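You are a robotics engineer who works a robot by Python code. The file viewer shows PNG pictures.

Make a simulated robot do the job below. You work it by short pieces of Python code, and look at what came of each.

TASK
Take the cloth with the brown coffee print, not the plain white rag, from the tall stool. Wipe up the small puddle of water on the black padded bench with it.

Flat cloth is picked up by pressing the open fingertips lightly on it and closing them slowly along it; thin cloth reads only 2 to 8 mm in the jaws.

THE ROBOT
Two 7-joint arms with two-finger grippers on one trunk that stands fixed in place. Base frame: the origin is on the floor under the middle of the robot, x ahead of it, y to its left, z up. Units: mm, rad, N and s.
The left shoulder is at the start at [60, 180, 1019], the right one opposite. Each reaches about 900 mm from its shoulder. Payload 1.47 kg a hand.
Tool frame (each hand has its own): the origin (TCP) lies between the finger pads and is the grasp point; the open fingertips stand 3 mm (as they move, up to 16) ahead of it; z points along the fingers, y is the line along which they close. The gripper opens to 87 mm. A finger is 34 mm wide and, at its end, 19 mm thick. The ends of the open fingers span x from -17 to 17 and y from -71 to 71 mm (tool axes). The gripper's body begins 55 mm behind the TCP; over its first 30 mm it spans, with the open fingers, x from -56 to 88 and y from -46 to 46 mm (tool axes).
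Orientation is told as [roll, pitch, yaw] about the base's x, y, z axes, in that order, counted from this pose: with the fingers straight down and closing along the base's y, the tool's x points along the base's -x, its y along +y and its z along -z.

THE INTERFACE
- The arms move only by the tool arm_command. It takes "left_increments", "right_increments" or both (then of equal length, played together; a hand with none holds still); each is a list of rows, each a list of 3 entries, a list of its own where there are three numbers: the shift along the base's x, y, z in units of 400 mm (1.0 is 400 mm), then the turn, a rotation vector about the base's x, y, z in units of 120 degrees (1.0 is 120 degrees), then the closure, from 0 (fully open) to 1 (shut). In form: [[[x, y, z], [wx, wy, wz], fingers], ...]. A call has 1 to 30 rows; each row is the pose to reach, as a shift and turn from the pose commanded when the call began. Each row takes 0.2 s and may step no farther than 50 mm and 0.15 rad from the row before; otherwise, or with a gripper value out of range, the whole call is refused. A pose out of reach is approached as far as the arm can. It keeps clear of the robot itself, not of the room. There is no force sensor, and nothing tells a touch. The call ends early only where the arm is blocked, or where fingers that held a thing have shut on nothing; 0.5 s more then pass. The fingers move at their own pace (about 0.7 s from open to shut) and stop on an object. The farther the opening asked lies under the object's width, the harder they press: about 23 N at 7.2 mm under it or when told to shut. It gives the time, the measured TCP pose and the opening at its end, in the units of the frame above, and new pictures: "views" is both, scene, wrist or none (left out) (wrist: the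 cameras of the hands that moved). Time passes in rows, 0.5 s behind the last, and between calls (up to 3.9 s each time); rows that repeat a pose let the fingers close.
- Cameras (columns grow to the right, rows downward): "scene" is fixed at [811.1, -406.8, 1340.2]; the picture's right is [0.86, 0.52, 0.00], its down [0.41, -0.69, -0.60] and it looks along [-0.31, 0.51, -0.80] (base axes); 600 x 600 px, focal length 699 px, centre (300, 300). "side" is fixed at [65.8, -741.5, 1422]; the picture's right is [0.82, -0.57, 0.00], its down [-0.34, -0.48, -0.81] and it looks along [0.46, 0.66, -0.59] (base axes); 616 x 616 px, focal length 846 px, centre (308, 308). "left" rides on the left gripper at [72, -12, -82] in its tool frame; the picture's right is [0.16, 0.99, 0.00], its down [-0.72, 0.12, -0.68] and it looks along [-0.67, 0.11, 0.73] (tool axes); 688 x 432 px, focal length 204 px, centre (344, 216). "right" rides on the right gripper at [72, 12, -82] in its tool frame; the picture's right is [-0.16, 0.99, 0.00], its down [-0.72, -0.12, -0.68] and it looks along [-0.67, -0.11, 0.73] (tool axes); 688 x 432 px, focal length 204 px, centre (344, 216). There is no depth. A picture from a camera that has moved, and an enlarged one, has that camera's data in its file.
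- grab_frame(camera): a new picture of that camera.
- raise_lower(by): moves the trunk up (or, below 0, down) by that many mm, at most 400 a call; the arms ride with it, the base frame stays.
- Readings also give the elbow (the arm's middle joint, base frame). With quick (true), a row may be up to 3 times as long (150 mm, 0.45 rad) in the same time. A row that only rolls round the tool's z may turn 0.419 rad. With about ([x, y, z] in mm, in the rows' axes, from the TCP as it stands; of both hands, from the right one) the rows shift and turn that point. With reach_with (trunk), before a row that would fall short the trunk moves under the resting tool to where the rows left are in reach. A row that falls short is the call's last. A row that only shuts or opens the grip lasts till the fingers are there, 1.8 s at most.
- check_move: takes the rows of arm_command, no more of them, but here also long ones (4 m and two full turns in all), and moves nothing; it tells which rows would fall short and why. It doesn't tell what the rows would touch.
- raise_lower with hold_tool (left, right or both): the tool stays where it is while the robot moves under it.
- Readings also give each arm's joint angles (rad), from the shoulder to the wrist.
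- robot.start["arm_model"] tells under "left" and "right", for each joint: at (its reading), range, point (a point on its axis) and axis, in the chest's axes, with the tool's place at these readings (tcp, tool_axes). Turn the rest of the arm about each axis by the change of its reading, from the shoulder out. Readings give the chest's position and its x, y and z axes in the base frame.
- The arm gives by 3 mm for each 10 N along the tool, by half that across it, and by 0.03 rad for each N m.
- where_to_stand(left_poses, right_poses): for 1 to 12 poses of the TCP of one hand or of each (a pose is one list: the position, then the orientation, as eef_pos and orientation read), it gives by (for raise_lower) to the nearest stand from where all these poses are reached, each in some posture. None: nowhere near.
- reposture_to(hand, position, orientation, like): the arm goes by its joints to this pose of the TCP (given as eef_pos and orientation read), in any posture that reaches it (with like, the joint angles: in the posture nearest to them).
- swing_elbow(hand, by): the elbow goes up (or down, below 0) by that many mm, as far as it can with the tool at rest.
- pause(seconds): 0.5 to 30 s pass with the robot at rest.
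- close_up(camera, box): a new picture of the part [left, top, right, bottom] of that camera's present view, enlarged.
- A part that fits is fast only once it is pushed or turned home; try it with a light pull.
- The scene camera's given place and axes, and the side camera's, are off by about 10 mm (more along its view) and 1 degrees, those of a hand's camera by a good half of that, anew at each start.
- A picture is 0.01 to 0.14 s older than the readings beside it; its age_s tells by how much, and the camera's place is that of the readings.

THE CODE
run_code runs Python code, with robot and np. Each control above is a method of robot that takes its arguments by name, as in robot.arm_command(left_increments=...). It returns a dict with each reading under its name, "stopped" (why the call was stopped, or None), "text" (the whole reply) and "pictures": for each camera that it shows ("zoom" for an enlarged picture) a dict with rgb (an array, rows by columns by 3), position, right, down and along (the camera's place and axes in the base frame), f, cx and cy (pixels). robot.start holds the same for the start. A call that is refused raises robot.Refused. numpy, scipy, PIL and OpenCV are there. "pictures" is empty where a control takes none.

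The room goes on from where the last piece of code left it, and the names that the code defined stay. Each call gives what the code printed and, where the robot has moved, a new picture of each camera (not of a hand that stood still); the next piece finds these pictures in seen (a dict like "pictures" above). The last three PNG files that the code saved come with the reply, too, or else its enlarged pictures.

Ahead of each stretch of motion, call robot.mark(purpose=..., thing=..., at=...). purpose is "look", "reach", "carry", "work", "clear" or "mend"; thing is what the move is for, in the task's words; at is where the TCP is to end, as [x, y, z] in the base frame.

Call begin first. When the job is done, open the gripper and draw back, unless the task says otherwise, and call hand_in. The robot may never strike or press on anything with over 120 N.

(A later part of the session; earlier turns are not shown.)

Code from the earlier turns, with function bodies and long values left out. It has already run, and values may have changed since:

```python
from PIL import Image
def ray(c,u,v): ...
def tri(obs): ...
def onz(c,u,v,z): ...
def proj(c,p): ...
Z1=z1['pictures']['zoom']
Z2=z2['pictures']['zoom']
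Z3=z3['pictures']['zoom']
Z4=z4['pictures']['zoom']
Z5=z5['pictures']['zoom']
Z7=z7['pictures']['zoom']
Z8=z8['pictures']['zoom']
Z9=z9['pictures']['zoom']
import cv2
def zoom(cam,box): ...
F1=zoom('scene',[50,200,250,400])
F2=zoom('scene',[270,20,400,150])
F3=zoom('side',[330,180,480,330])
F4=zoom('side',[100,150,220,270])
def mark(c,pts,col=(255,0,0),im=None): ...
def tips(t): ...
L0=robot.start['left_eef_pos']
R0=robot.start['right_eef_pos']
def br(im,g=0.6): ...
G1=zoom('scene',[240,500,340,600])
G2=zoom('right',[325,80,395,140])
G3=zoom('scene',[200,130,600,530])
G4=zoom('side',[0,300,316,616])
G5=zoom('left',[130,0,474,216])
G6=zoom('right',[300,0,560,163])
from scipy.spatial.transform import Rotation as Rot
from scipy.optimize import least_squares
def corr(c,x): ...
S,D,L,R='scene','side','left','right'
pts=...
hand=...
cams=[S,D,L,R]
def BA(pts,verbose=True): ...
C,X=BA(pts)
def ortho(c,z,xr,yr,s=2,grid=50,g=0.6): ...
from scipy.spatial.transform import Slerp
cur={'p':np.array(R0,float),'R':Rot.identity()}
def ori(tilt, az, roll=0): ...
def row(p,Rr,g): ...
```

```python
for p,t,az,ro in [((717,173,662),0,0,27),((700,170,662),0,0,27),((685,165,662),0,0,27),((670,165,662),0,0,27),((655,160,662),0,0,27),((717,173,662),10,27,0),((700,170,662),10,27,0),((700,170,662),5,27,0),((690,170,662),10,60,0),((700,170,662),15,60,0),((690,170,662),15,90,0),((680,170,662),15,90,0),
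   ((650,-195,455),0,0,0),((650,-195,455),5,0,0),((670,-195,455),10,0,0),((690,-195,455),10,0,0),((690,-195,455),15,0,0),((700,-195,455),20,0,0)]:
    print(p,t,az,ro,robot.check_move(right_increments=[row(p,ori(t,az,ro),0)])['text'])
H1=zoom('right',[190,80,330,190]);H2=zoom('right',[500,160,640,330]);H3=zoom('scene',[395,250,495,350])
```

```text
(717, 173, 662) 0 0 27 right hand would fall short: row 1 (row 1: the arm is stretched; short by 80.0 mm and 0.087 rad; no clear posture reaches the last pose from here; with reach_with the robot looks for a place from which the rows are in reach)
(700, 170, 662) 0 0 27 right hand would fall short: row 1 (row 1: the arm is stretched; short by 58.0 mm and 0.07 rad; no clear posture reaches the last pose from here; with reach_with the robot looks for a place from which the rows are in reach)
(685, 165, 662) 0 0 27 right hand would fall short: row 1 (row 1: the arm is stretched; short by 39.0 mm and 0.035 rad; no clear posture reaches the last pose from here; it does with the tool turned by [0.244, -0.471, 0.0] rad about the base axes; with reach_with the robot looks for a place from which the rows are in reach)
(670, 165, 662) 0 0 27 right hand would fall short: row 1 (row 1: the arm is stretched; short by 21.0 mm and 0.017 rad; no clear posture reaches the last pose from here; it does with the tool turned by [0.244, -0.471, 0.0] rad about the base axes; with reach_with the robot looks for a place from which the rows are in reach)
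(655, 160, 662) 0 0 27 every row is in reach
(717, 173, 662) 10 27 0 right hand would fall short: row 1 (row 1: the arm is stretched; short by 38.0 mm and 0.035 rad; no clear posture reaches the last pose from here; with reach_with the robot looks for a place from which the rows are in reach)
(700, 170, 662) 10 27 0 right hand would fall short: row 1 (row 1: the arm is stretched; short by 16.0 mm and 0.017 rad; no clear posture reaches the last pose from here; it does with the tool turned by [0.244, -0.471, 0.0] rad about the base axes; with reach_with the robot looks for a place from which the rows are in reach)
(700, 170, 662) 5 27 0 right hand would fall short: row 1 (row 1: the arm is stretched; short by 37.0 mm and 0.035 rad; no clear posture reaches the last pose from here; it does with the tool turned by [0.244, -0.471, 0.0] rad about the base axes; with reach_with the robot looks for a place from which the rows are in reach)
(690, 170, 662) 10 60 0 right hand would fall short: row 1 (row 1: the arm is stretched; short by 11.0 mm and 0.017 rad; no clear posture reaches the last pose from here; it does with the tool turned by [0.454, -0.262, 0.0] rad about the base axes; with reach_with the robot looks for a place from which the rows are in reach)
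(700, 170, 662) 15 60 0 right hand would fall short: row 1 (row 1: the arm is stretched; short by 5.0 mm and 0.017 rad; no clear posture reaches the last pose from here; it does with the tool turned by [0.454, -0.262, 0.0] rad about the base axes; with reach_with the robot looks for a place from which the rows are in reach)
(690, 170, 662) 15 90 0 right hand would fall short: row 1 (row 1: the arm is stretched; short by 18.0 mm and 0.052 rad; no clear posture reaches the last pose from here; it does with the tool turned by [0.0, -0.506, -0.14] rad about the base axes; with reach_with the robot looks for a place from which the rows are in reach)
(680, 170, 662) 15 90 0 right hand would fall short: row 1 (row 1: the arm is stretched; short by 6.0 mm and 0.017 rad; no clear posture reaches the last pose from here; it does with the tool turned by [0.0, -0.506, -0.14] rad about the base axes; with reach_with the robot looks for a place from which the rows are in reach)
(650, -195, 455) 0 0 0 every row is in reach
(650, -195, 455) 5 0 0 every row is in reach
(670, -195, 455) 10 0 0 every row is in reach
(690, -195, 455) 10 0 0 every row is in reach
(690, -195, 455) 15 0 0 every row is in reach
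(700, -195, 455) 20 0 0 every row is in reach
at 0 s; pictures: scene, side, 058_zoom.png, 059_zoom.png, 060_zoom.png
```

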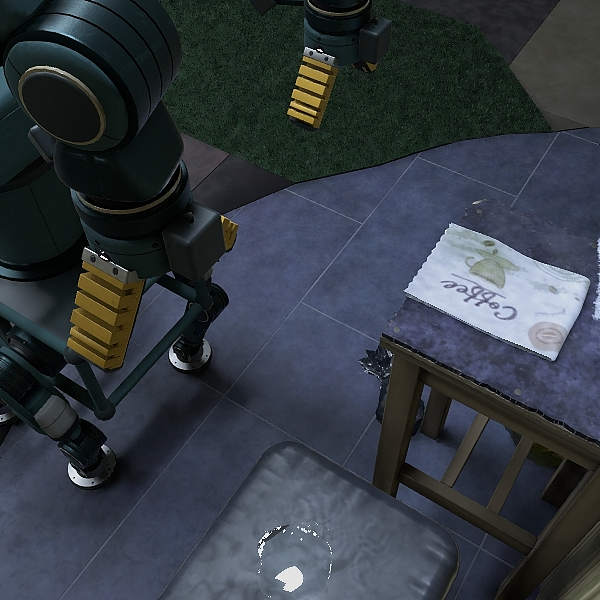

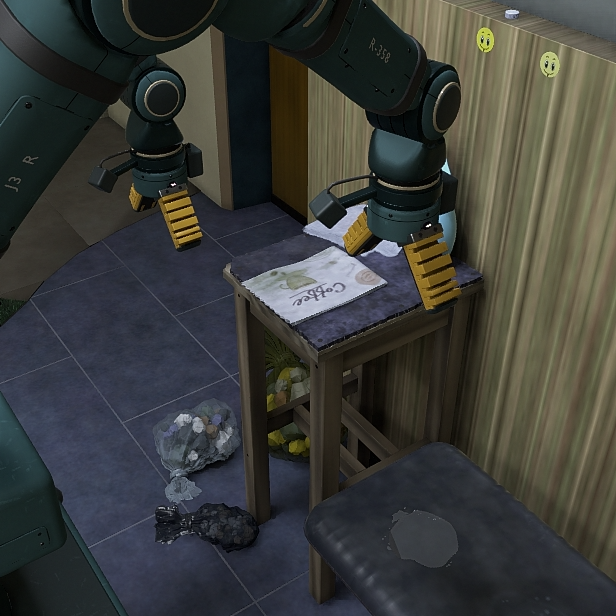

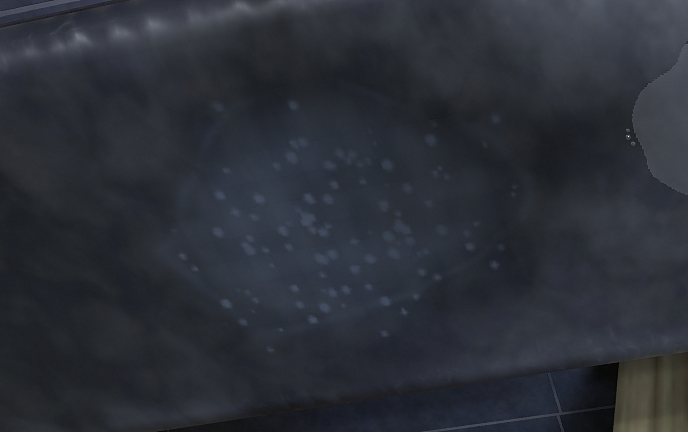

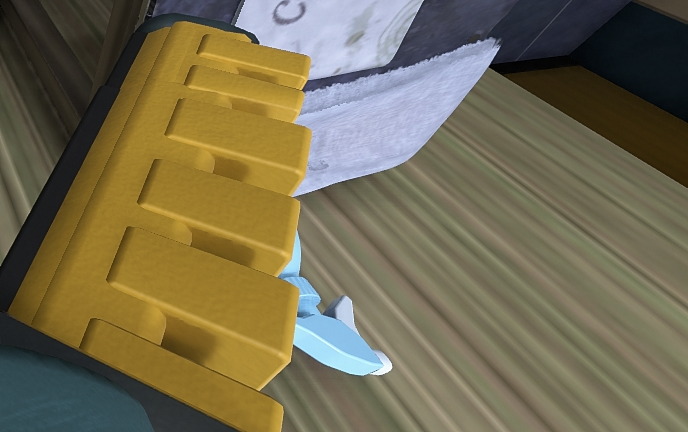

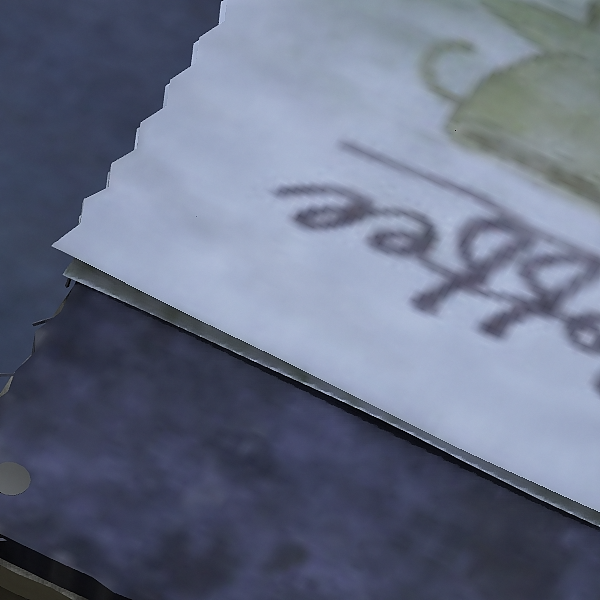

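```python
for p,t,az,ro in [((700,176,664),22,80,0),((700,176,664),20,70,0),((700,176,664),22,70,0),((705,176,664),22,70,0),((695,175,664),20,70,0),((700,175,664),20,60,0),((695,175,664),25,90,0),((694,160,735),22,70,0)]:
    print(p,t,az,ro,robot.check_move(right_increments=[row((690,155,735),ori(t,az,ro),0),row(p,ori(t,az,ro),0)])['text'][:150])
```

```text
(700, 176, 664) 22 80 0 right hand would fall short: row 2 (row 2: the arm is stretched; short by 13.0 mm and 0.0 rad; no clear posture reaches the last pose from here; it do
(700, 176, 664) 20 70 0 every row is in reach
(700, 176, 664) 22 70 0 every row is in reach
(705, 176, 664) 22 70 0 every row is in reach
(695, 175, 664) 20 70 0 every row is in reach
(700, 175, 664) 20 60 0 every row is in reach
(695, 175, 664) 25 90 0 right hand would fall short: row 2 (row 2: the arm is stretched; short by 23.0 mm and 0.0 rad; no clear posture reaches the last pose from here; it do
(694, 160, 735) 22 70 0 every row is in reach
at 0 s; pictures: scene, side
```

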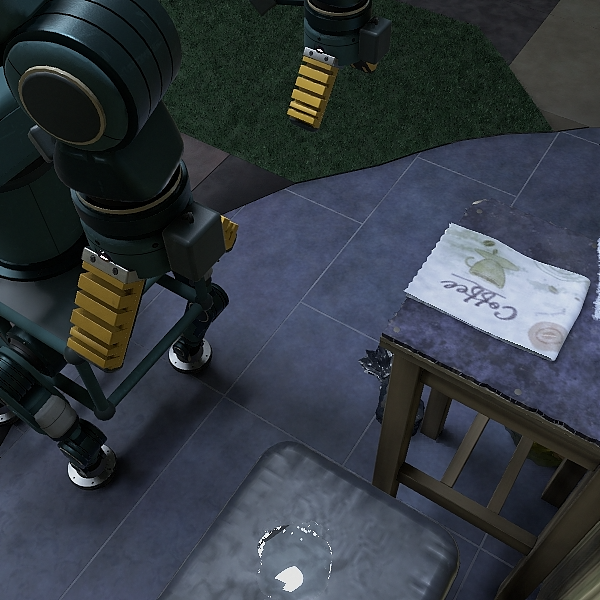

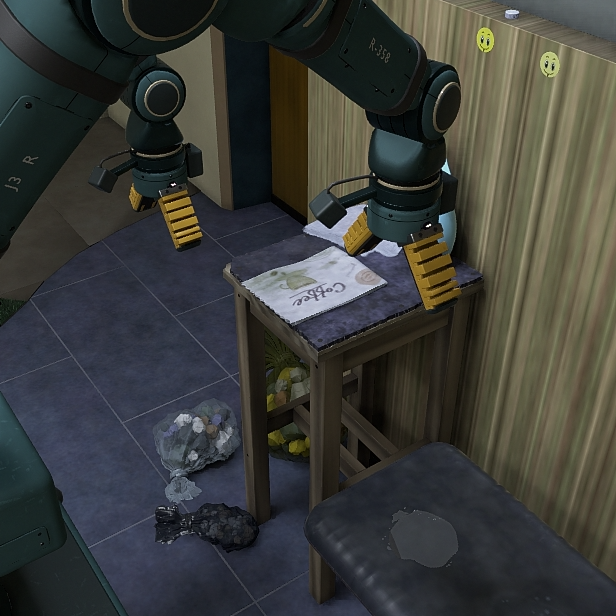

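```python
from scipy.interpolate import CubicSpline, PchipInterpolator
cur['g']=0.0
def show(r):
    print('t',r['clock'],'stopped',r['stopped'],'pos',r['right_eef_pos'],'err',(np.array(r['right_eef_pos'])-cur['p']).round(1),'rot err',(Rot.from_euler('xyz',r['right_orientation'])*cur['R'].inv()).as_rotvec().round(3),'w',r['right_gripper_width'])
    print('joints',r['right_joint angles'],'elbow',r['right_elbow'],'chest',r['chest position'],'left',r['left_eef_pos'])
def send(poses,views=None,check=False):
    rows=[row(*q) for q in poses]
    if check: return robot.check_move(right_increments=rows)['text']
    r=robot.arm_command(right_increments=rows,**({'views':views} if views else {}))
    cur['p'],cur['R'],cur['g']=np.array(poses[-1][0],float),poses[-1][1],poses[-1][2]
    show(r);return r
def path(wps,Rr=None,g=None,n=12,ease=1.0):
    W=np.array([cur['p']]+[np.array(w,float) for w in wps]);d=np.r_[0,np.cumsum(np.linalg.norm(np.diff(W,axis=0),axis=1))];d/=d[-1]
    f=PchipInterpolator(d,W);Rr=cur['R'] if Rr is None else Rr;g=cur['g'] if g is None else g
    sl=Slerp([0,1],Rot.concatenate([cur['R'],Rr]));out=[]
    for i in range(1,n+1):
        t=i/n;s=min(1,ease*(3*t*t-2*t**3)+(1-ease)*t)
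        out.append((f(s),sl(s),cur['g']+(g-cur['g'])*s))
    return out
RG=ori(20,65)
ps=path([(660,70,815),(693,167,722)],RG,0.25,16)
ck=send(ps+[((697,175,662),RG,.25)],check=True);print(ck)
if ck.startswith('every'):
    robot.mark(purpose='reach',thing='cloth with the brown coffee print',at=[697,175,664])
    r1=send(ps,'both')
```

```text
every row is in reach
t 3.6 stopped None pos [693.6, 167.0, 724.0] err [0.6 0.  2. ] rot err [-0.004  0.004 -0.001] w 66.8
joints [-0.244, 1.55, 0.339, 0.731, -0.576, 0.81, -0.538] elbow [413.7, -77.8, 1029.2] chest [30.2, -0.5, 1019.7] left [473.9, 175.7, 833.9]
at 4 s; pictures: scene, right, side
```

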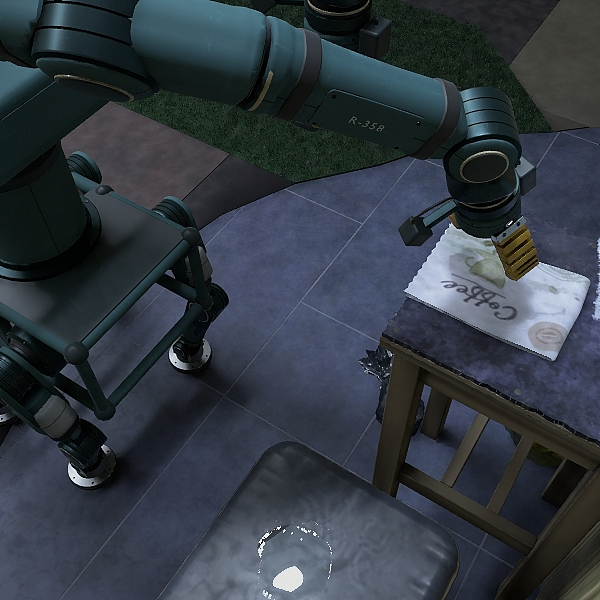

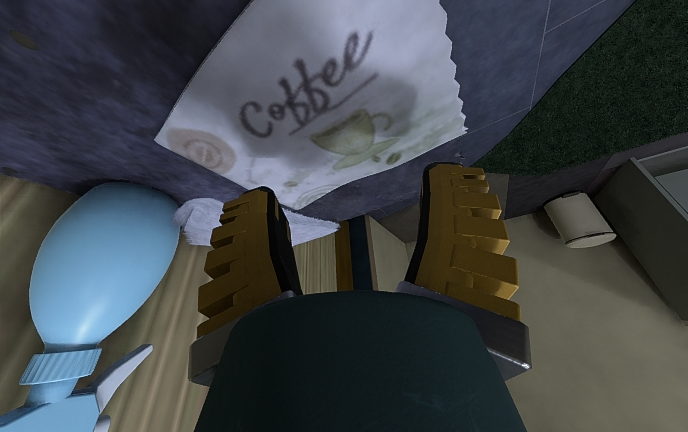

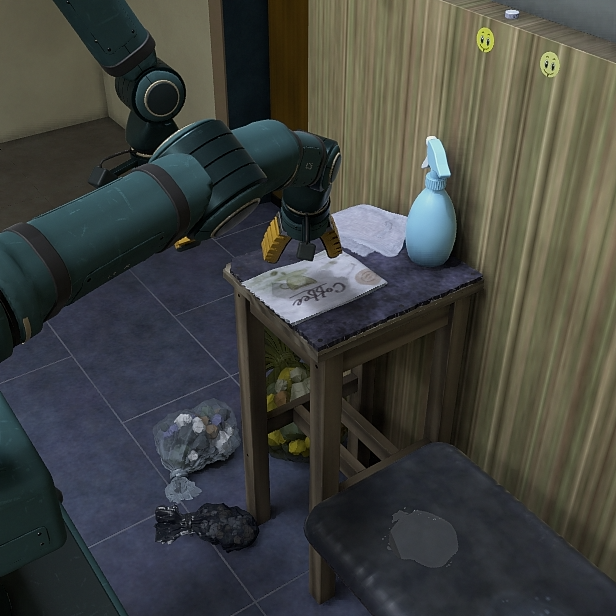

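```python
W1=seen['right'];SIDE1=seen['side']
pts['fr']=pts['fr'][:3]+[(R,W1,155,140)];pts['nl']=pts['nl'][:4]+[(R,W1,467,132)];pts['bean']=pts['bean'][:4]+[(R,W1,394,158)];pts['k3']=pts['k3'][:2]+[(R,W1,26,40)]
C,X=BA(pts)
A1=zoom('side',[245,190,355,300]);A2=zoom('scene',[430,180,550,300]);A3=zoom('side',[300,120,500,320])
def tp(q,p=None,Rr=None):
    p=cur['p'] if p is None else np.array(p);Rr=cur['R'] if Rr is None else Rr
    return p+Rr.apply(np.array(q,float)*[-1,1,-1])
Rm=Rot.from_euler('xyz',r1['right_orientation'])
T=[tp([a,b,12],r1['right_eef_pos'],Rm) for a in(-17,17) for b in(-45,45)]
b=np.zeros((616,1216,3),np.uint8);b[:600,:600]=mark(corr(A2,C[S]),T,im=br(A2['rgb']));b[:,600:]=mark(corr(A1,C[D]),T,im=br(A1['rgb']));Image.fromarray(b).save('b.png')
Image.fromarray(np.hstack([ortho(corr(c,C[n]),650,(600,840),(30,300),2.5) for n,c in[(S,Z2),(R,W1)]])).save('a.png')
```

```text
cost 18.23112438415739 n 184 max 2.976799456895664
scene [4.2 5.7 2.4] [ 0.46 -2.14 -0.8 ]
side [ 0.2  1.1 -4.4] [-0.06  0.13  0.13]
left [-4.7 -2.8 -2.6] [ 0.02  0.15 -0.28]
right [-3.2  2.6  2.2] [ 0.15 -0.03  0.28]
tA [ 5.435e+02  1.188e+02 -4.000e-01] [3.2 2.5 1.1]
tB [5.4240e+02 1.0206e+03 1.0000e-01] [3.1 5.1 1. ]
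tC [5.431e+02 7.119e+02 2.000e-01] [3.7 4.8 1. ]
tD [8.443e+02 7.128e+02 1.000e-01] [4.7 4.7 1. ]
tE [845.4 117.9  -0. ] [4.1 2.8 1. ]
nr [623.1  97.8 651.4] [1.6 1.9 3.3]
nl [621.1 236.1 648.1] [1.4 2.2 3.3]
fl [808.5 240.1 649.5] [2.  2.6 3.6]
fr [814.5 102.3 648.6] [2.  2.  3.3]
k1 [640.9  46.9 644.8] [1.3 1.7 2.9]
k2 [642.7 279.1 645.7] [1.2 2.1 3.2]
k3 [795.7  44.5 644.3] [1.5 1.7 3. ]
bean [678.4 228.1 648.9] [1.2 1.9 3.1]
d1 [ 663.1 -140.6  437.3] [2.1 1.8 2.9]
d2 [ 619.8 -157.3  437.9] [2.1 1.8 2.8]
d3 [ 600.5 -166.6  438.2] [2.1 1.8 2.9]
d4 [ 643.1 -254.   438.1] [2.3 2.  2.9]
led [  0.4 -35.8  78.6] [0.6 2.3 3.2]
s1 [ -9.5 -37.2  72.7] [0.5 2.3 3.2]
s2 [  9.5 -37.2  72.7] [0.5 2.3 3.2]
s3 [ -0.3 -35.6  91.5] [0.5 2.4 3.2]
at 4 s; pictures: b.png, a.png
```

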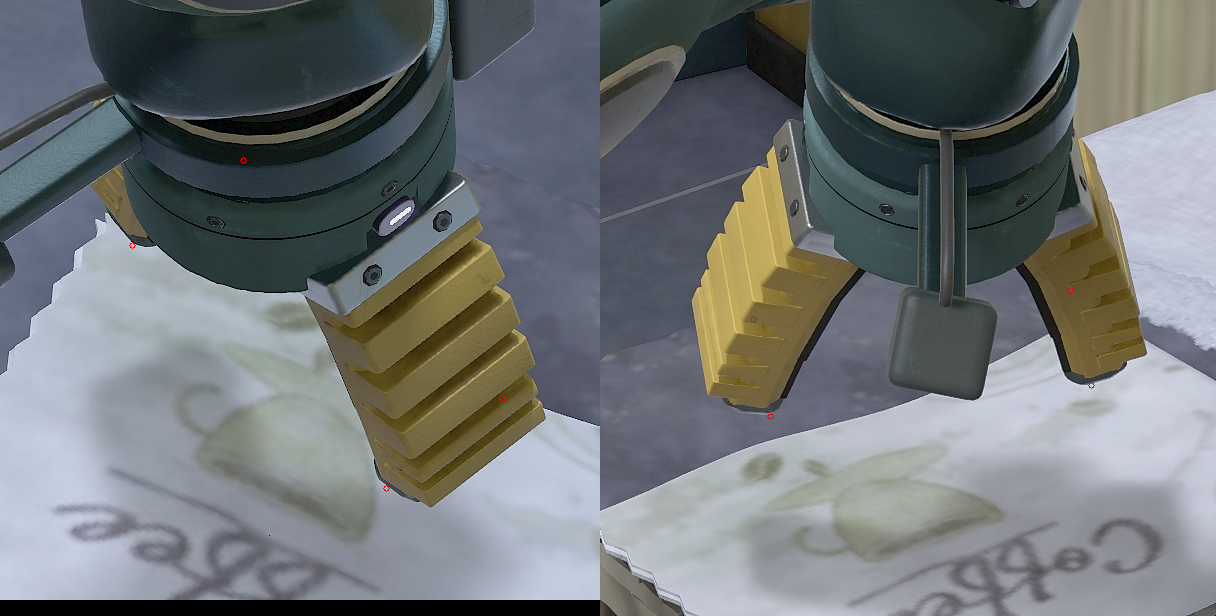

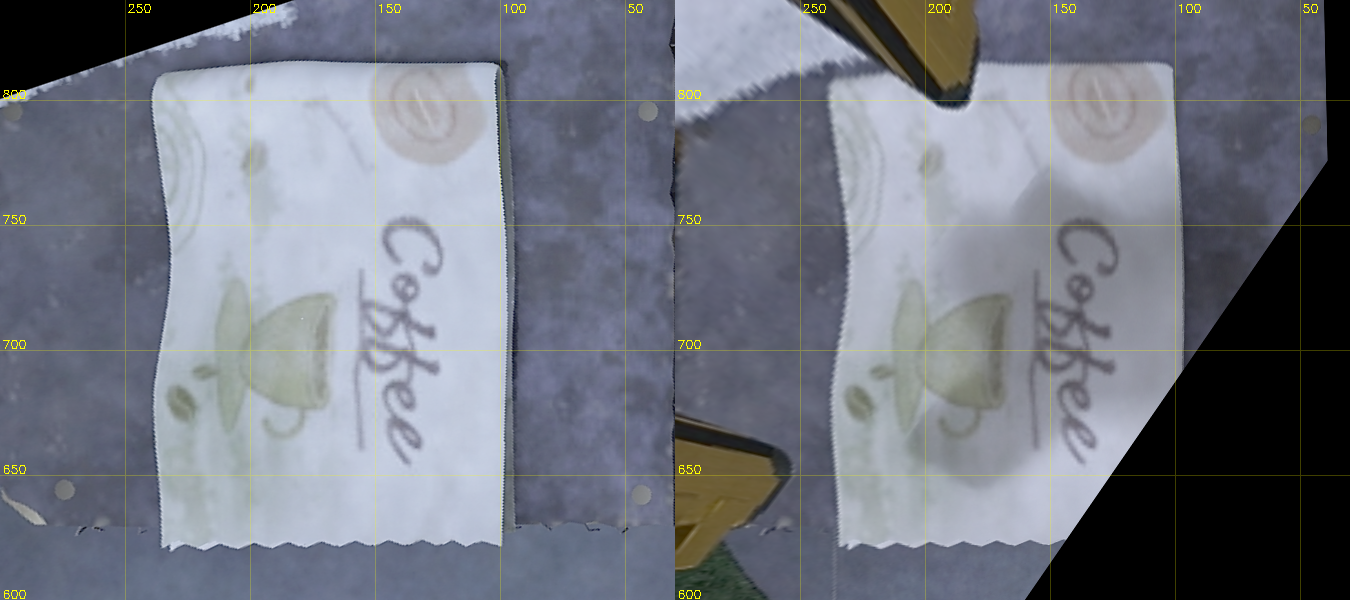

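```python
robot.mark(purpose='reach',thing='cloth with the brown coffee print',at=[700,172,659])
ps=path([(700,172,659)],n=8)
print(send(ps,check=True))
r2=send(ps,'both')
A1=zoom('side',[245,210,365,330]);A2=zoom('scene',[410,200,560,350])
def pair(a,b,name='a.png',g=0.6):
    h=max(a['rgb'].shape[0],b['rgb'].shape[0]);im=np.zeros((h,a['rgb'].shape[1]+b['rgb'].shape[1],3),np.uint8)
    im[:a['rgb'].shape[0],:a['rgb'].shape[1]]=br(a['rgb'],g);im[:b['rgb'].shape[0],a['rgb'].shape[1]:]=br(b['rgb'],g);Image.fromarray(im).save(name)
pair(A1,A2)
```

```text
every row is in reach
t 5.7 stopped None pos [698.3, 172.0, 663.4] err [-1.7  0.   4.4] rot err [-0.004  0.    -0.003] w 67.2
joints [-0.264, 1.777, 0.363, 0.408, -0.552, 0.874, -0.653] elbow [393.8, -43.9, 954.4] chest [29.8, -0.7, 1019.8] left [473.6, 175.4, 834.1]
at 6 s; pictures: scene, right, side, a.png
```

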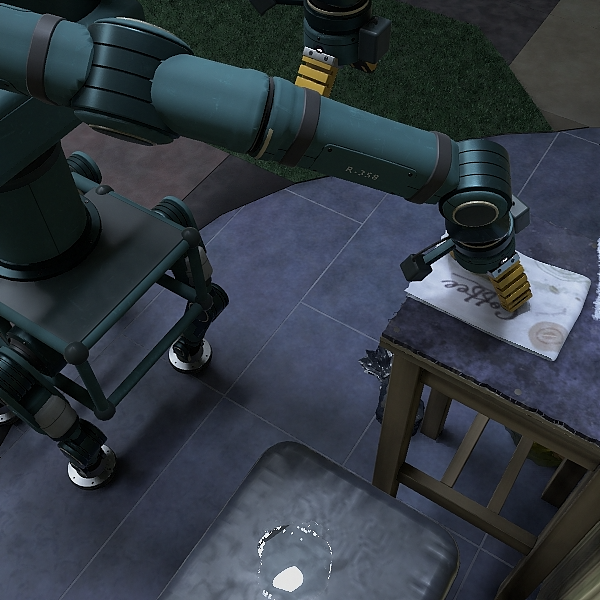

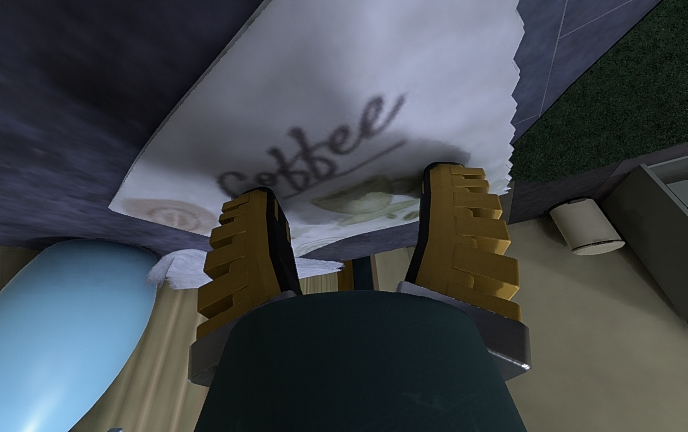

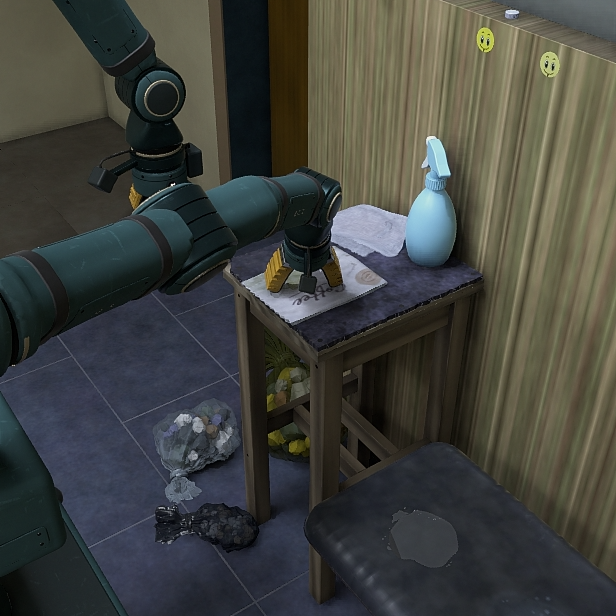

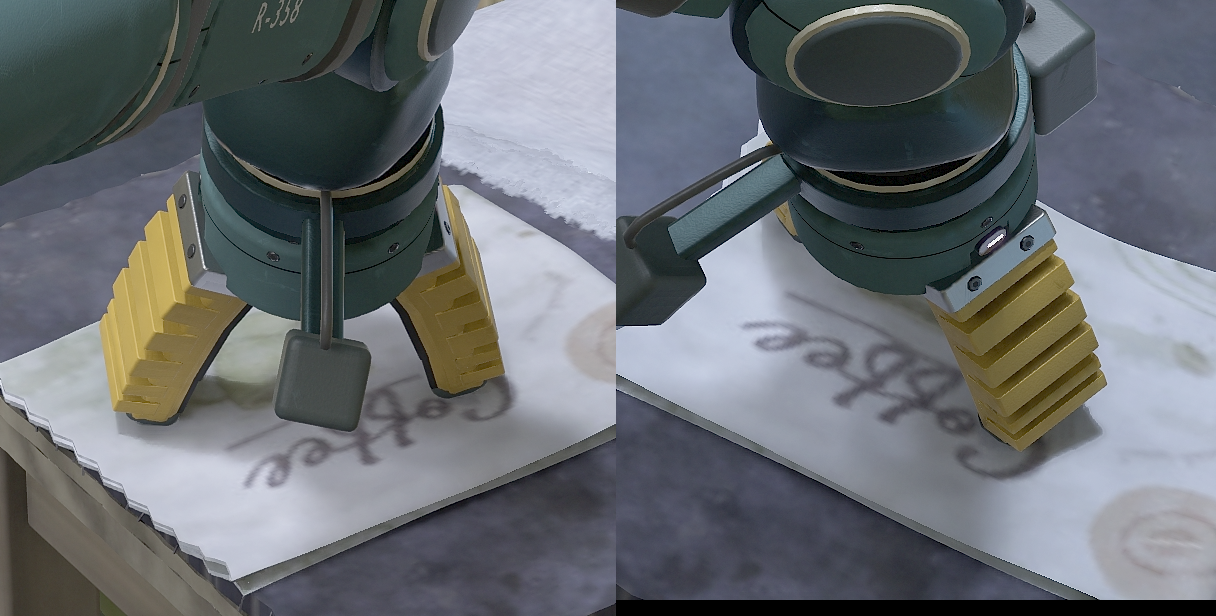

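```python
W2=seen['right']
for z in (649,653):
    print(z,'finger -y: wrist',onz(corr(W2,C[R]),261,186,z),'side',onz(corr(A1,C[D]),458,397,z),'scene',onz(corr(A2,C[S]),990-616,437,z))
    print(z,'finger +y: wrist',onz(corr(W2,C[R]),445,162,z),'side',onz(corr(A1,C[D]),152,425,z))
print(tri([(corr(W2,C[R]),261,186),(corr(A1,C[D]),458,397),(corr(A2,C[S]),990-616,437)]))
print(tri([(corr(W2,C[R]),445,162),(corr(A1,C[D]),152,425)]))
print('bean',tri([(corr(W2,C[R]),411,216),(corr(W1,C[R]),394,158)]),'fr',tri([(corr(W2,C[R]),108,208),(corr(W1,C[R]),155,140)]),'line end',tri([(corr(W2,C[R]),406,142),(corr(W1,C[R]),377,74)]))
B1=zoom('right',[200,110,500,270])
Image.fromarray(br(B1['rgb'])).save('b.png')
Image.fromarray(np.hstack([ortho(corr(c,C[n]),649,(600,840),(30,300),2.5) for n,c in[(R,W1),(R,W2)]])).save('a.png')
```

```text
649 finger -y: wrist [735.3 140.4 649. ] side [735.4 139.7 649. ] scene [737.  139.1 649. ]
649 finger +y: wrist [650.6 182.1 649. ] side [649.1 181.9 649. ]
653 finger -y: wrist [730.3 137.4 653. ] side [731.9 135.1 653. ] scene [737.4 135.9 653. ]
653 finger +y: wrist [650.7 176.6 653. ] side [646.1 177.1 653. ]
(array([736.7, 141.1, 647.5]), [0.4, 0.3, 0.6])
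(array([650.5, 184.2, 647.3]), [0.2, 0.2])
bean (array([679.5, 225.4, 650.9]), [1.9, 1.9]) fr (array([806.1, 100.4, 654.9]), [1.0, 1.0]) line end (array([660.8, 154.2, 652.7]), [0.7, 0.7])
at 6 s; pictures: b.png, a.png
```

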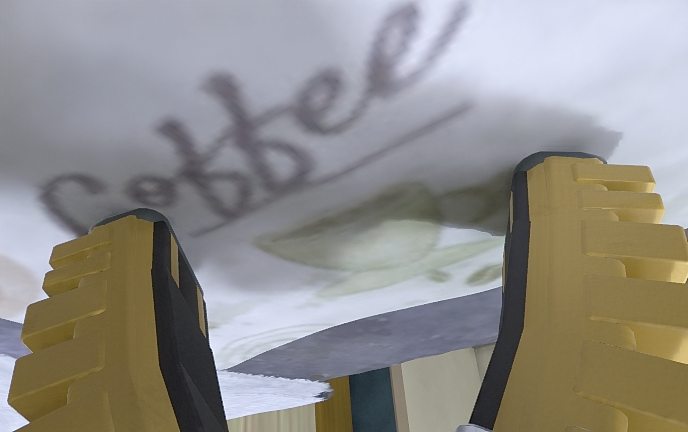

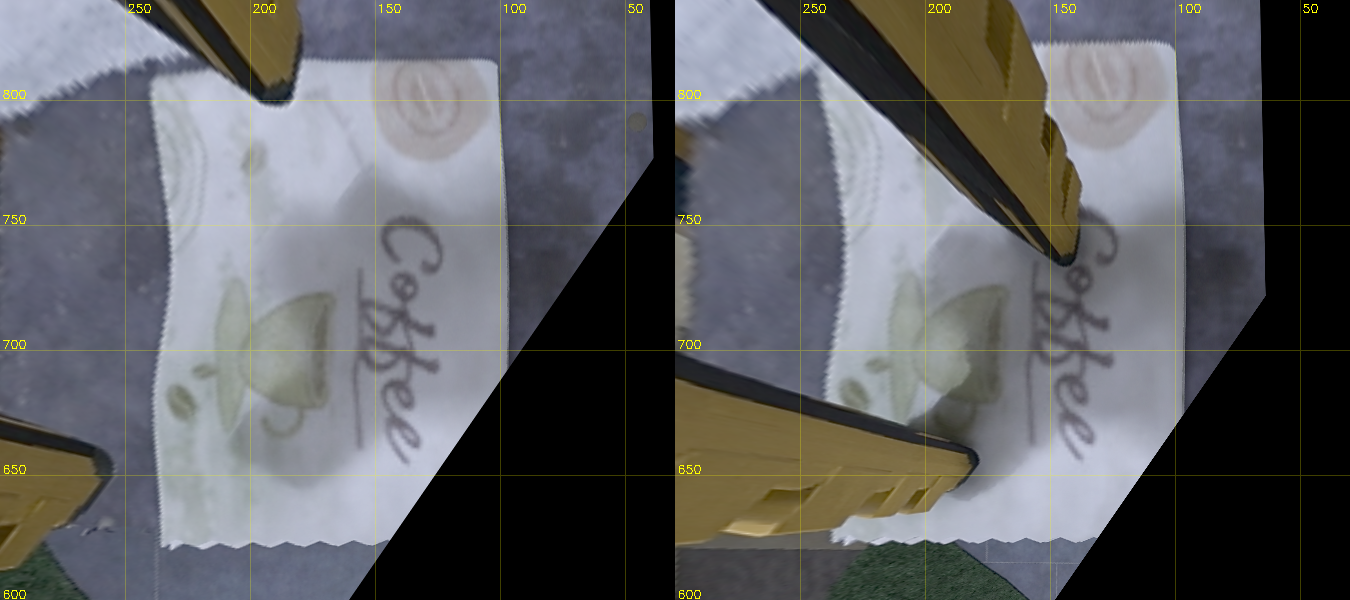

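```python
robot.mark(purpose='reach',thing='cloth with the brown coffee print',at=[700,172,662])
n=14
ps=[]
for i in range(1,n+1):
    s=i/n
    ps.append(((700,172,659+3*min(1,s*1.8)),RG,0.25+0.75*s))
ps.append(ps[-1])
r3=send(ps,'both')
A1=zoom('side',[235,200,395,360]);A2=zoom('scene',[400,190,600,390]);pair(A1,A2)
```

```text
t 15.6 stopped None pos [700.0, 172.2, 665.4] err [0.  0.2 3.4] rot err [ 0.002 -0.002 -0.002] w 6.1
joints [-0.257, 1.759, 0.363, 0.442, -0.55, 0.857, -0.649] elbow [394.1, -46.8, 959.0] chest [29.7, -0.7, 1019.7] left [473.5, 175.5, 834.1]
at 16 s; pictures: scene, right, side, a.png
```

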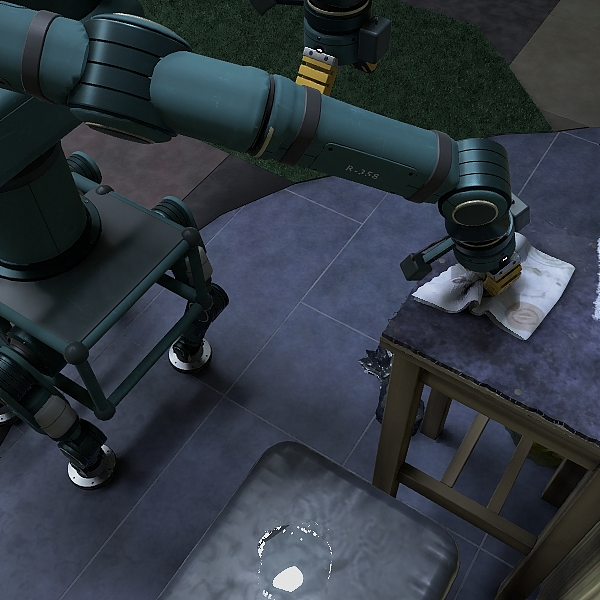

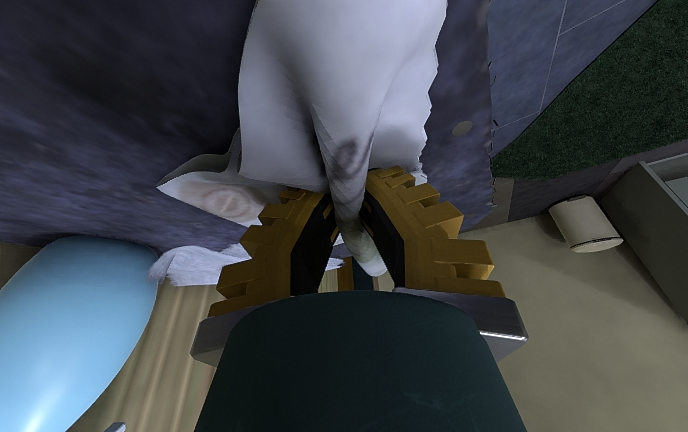

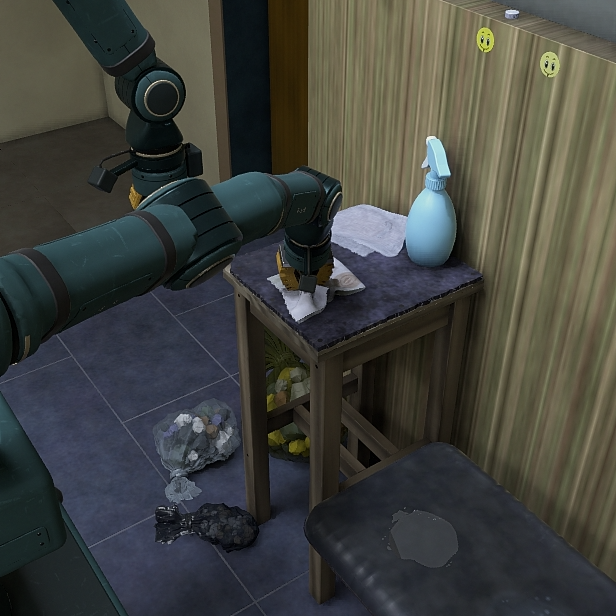

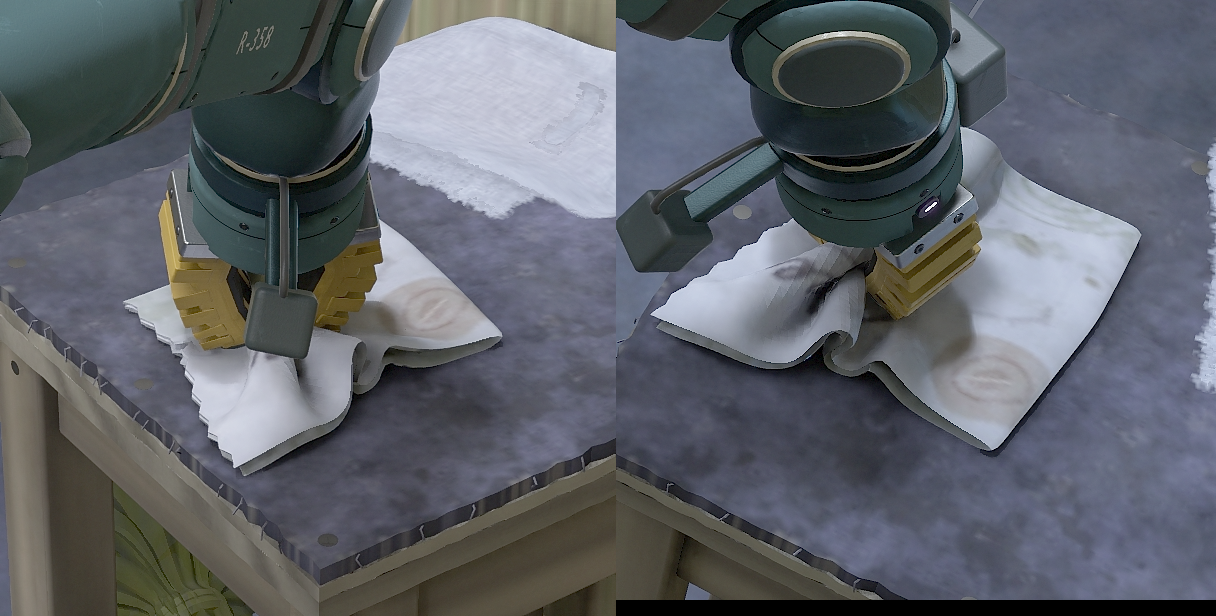

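```python
RW=ori(10,0)
def path2(wps,Rr,n,s0=0.0,s1=1.0,ease=1.0):
    ps=path(wps,None,None,n,ease);sl=Slerp([0,1],Rot.concatenate([cur['R'],Rr]));out=[]
    for i,(p,_,g) in enumerate(ps):
        t=np.clip(((i+1)/n-s0)/(s1-s0),0,1);out.append((p,sl(min(1,3*t*t-2*t**3)),g))
    return out
ps=path2([(688,158,755),(665,70,795),(650,-70,755),(645,-125,660),(645,-135,560)],RW,26,0.2,0.95)
ck=send(ps,check=True);print(ck)
if ck.startswith('every'):
    robot.mark(purpose='carry',thing='cloth with the brown coffee print',at=[645,-135,560])
    r4=send(ps,'both')
    A1=zoom('side',[290,380,526,616]);A2=zoom('scene',[190,380,410,600]);pair(A1,A2)
```

```text
every row is in reach
t 25.6 stopped None pos [642.3, -134.6, 559.5] err [-2.7  0.4 -0.5] rot err [ 0.001 -0.003  0.   ] w 6.1
joints [-0.051, 1.449, -0.23, 1.236, -0.408, 0.314, 0.391] elbow [426.9, -171.4, 1030.6] chest [30.0, -0.5, 1020.0] left [473.7, 175.6, 834.0]
at 26 s; pictures: scene, right, side, a.png
```

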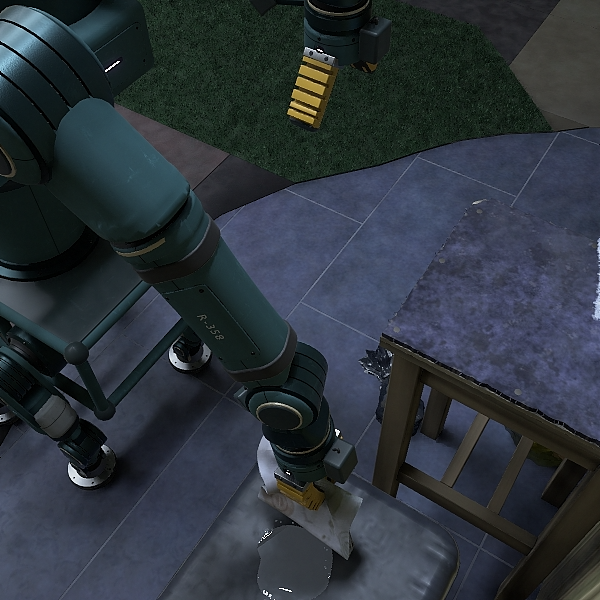

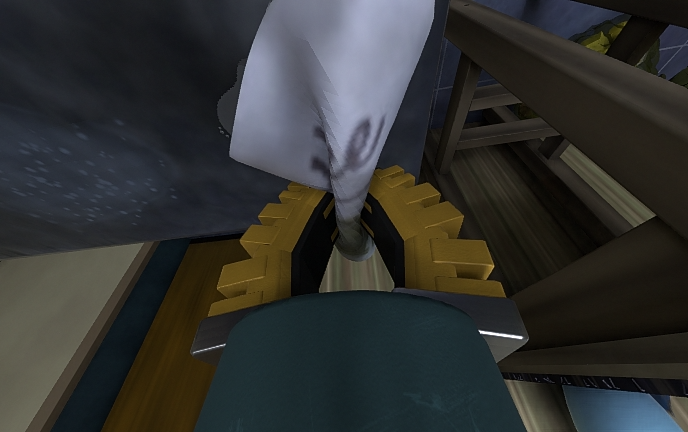

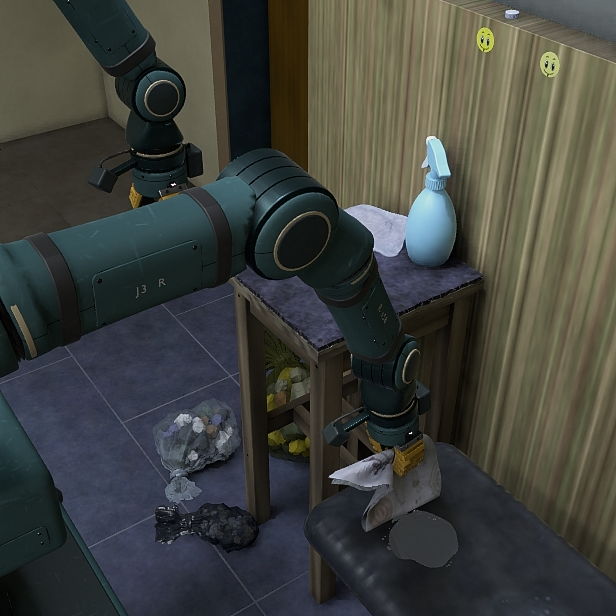

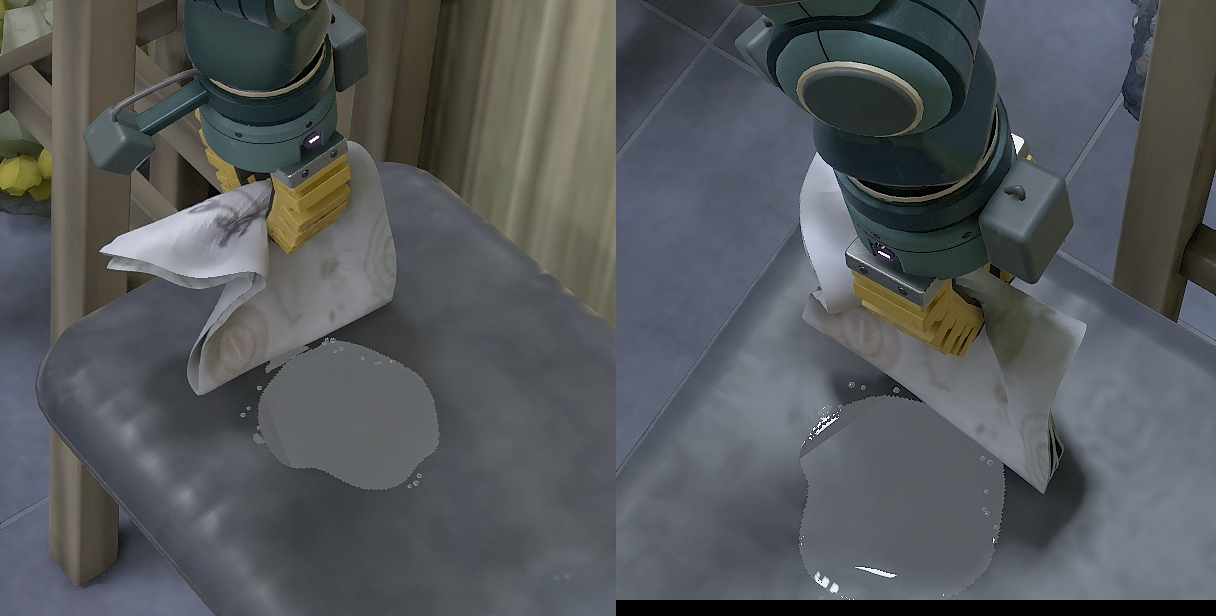

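```python
a=corr(A1,C[D]);b=corr(A2,C[S])
print(tri([(a,200,394),(b,187,320)]),tri([(a,392,300),(b,428,493)]),tri([(a,358,143),(b,470,324)]))
for p in [(650,-130,458),(650,-300,458),(680,-300,458),(685,-130,458),(620,-300,458)]:
    print(p,send([(p,RW,1)],check=True)[:120])
```

```text
(array([ 572. , -162.7,  472. ]), [0.1, 0.1]) (array([ 706.3, -167.7,  463.2]), [0.1, 0.1]) (array([ 699.8, -129.8,  562.8]), [3.4, 3.4])
(650, -130, 458) every row is in reach
(650, -300, 458) every row is in reach
(680, -300, 458) every row is in reach
(685, -130, 458) every row is in reach
(620, -300, 458) every row is in reach
at 27 s; pictures: scene, side
```

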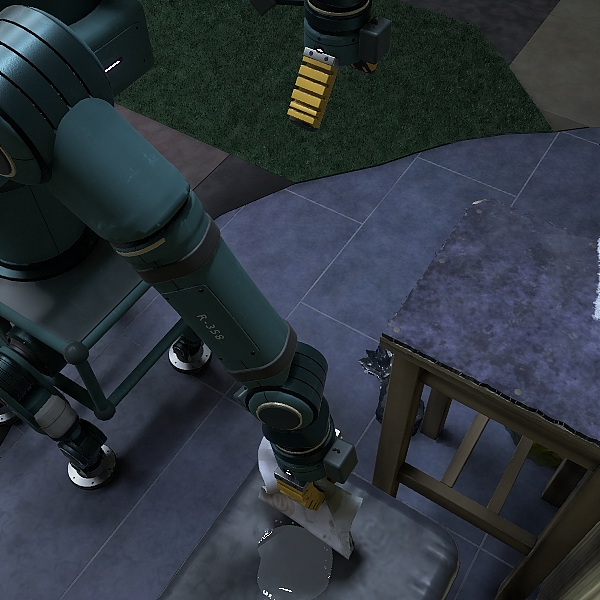

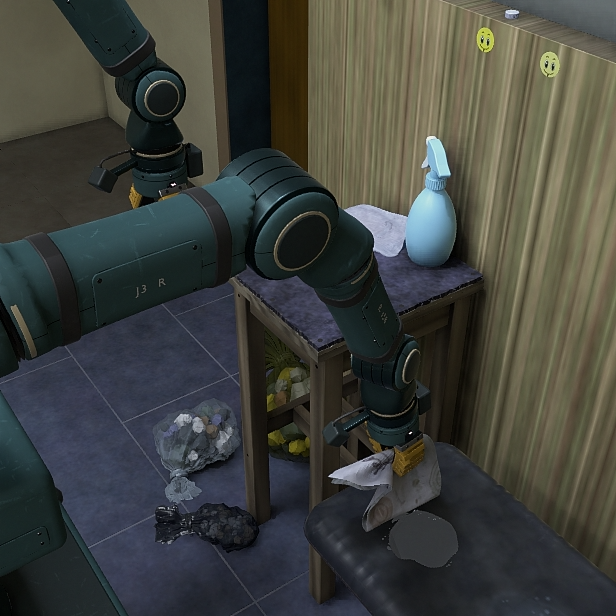

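```python
robot.mark(purpose='work',thing='puddle of water on the black padded bench',at=[655,-112,455])
ps=path([(654,-128,520),(655,-112,455)],n=11)
r5=send(ps,'both')
A1=zoom('side',[300,416,500,616]);A2=zoom('scene',[200,400,400,600]);pair(A1,A2)
```

```text
t 29.1 stopped None pos [656.2, -112.8, 460.2] err [ 1.2 -0.8  5.2] rot err [ 0.002 -0.004 -0.001] w 8.6
joints [0.031, 1.789, -0.192, 0.77, -0.394, 0.429, 0.344] elbow [406.1, -156.9, 908.7] chest [29.9, 0.5, 1019.7] left [472.9, 173.2, 833.5]
at 29 s; pictures: scene, right, side, a.png
```

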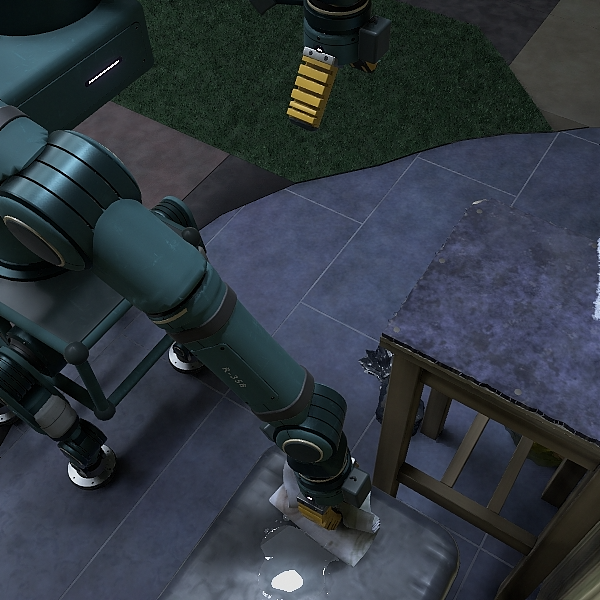

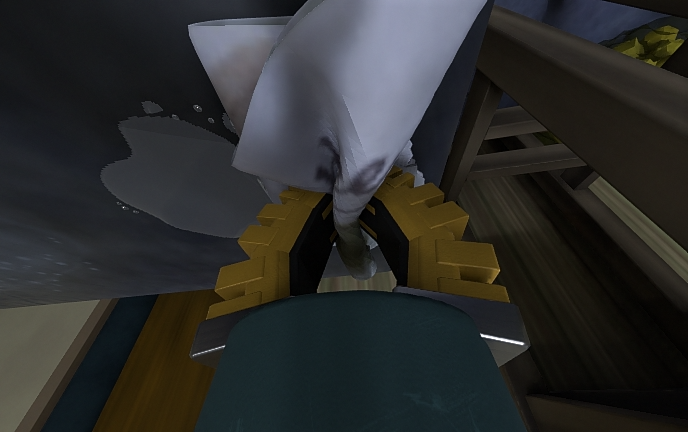

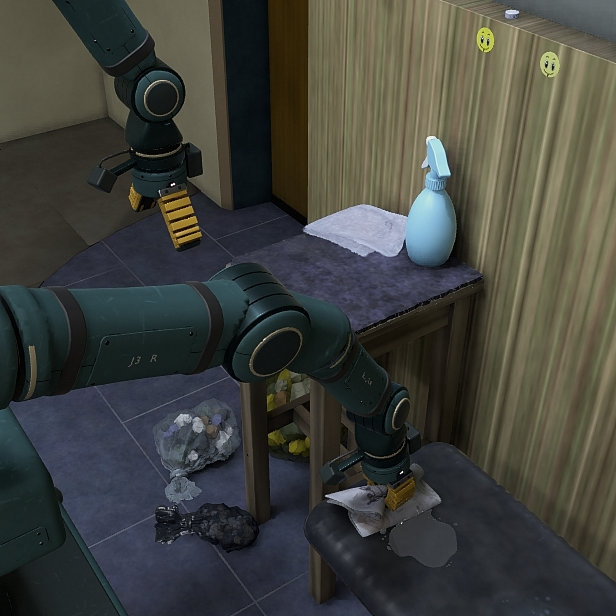

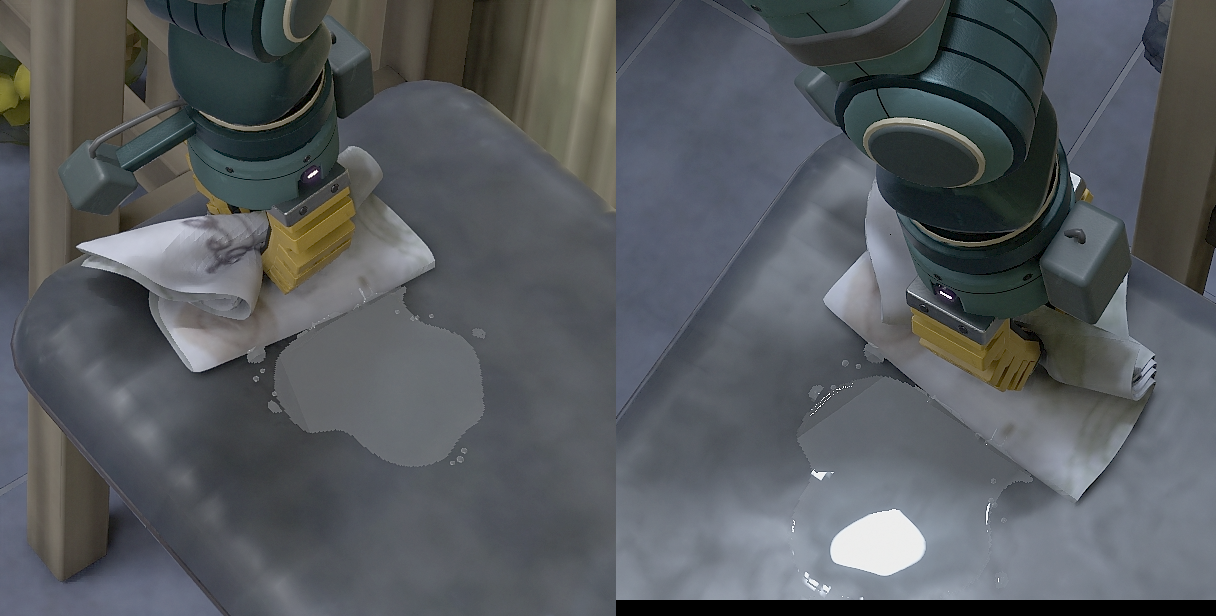

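```python
robot.mark(purpose='work',thing='puddle of water on the black padded bench',at=[660,-272,457])
ps=path([(659,-140,457),(660,-272,457)],n=24,ease=0.4)
r6=send(ps,'both')
A1=zoom('side',[340,436,520,616]);A2=zoom('scene',[200,420,380,600]);pair(A1,A2)
```

```text
t 34.3 stopped None pos [661.5, -271.2, 462.1] err [1.5 0.8 5.1] rot err [ 0.005 -0.004 -0.001] w 7.8
joints [0.328, 1.714, -0.084, 0.705, -0.412, 0.476, 0.01] elbow [398.5, -257.7, 896.3] chest [30.1, 0.8, 1019.6] left [473.0, 173.4, 833.5]
at 34 s; pictures: scene, right, side, a.png
```

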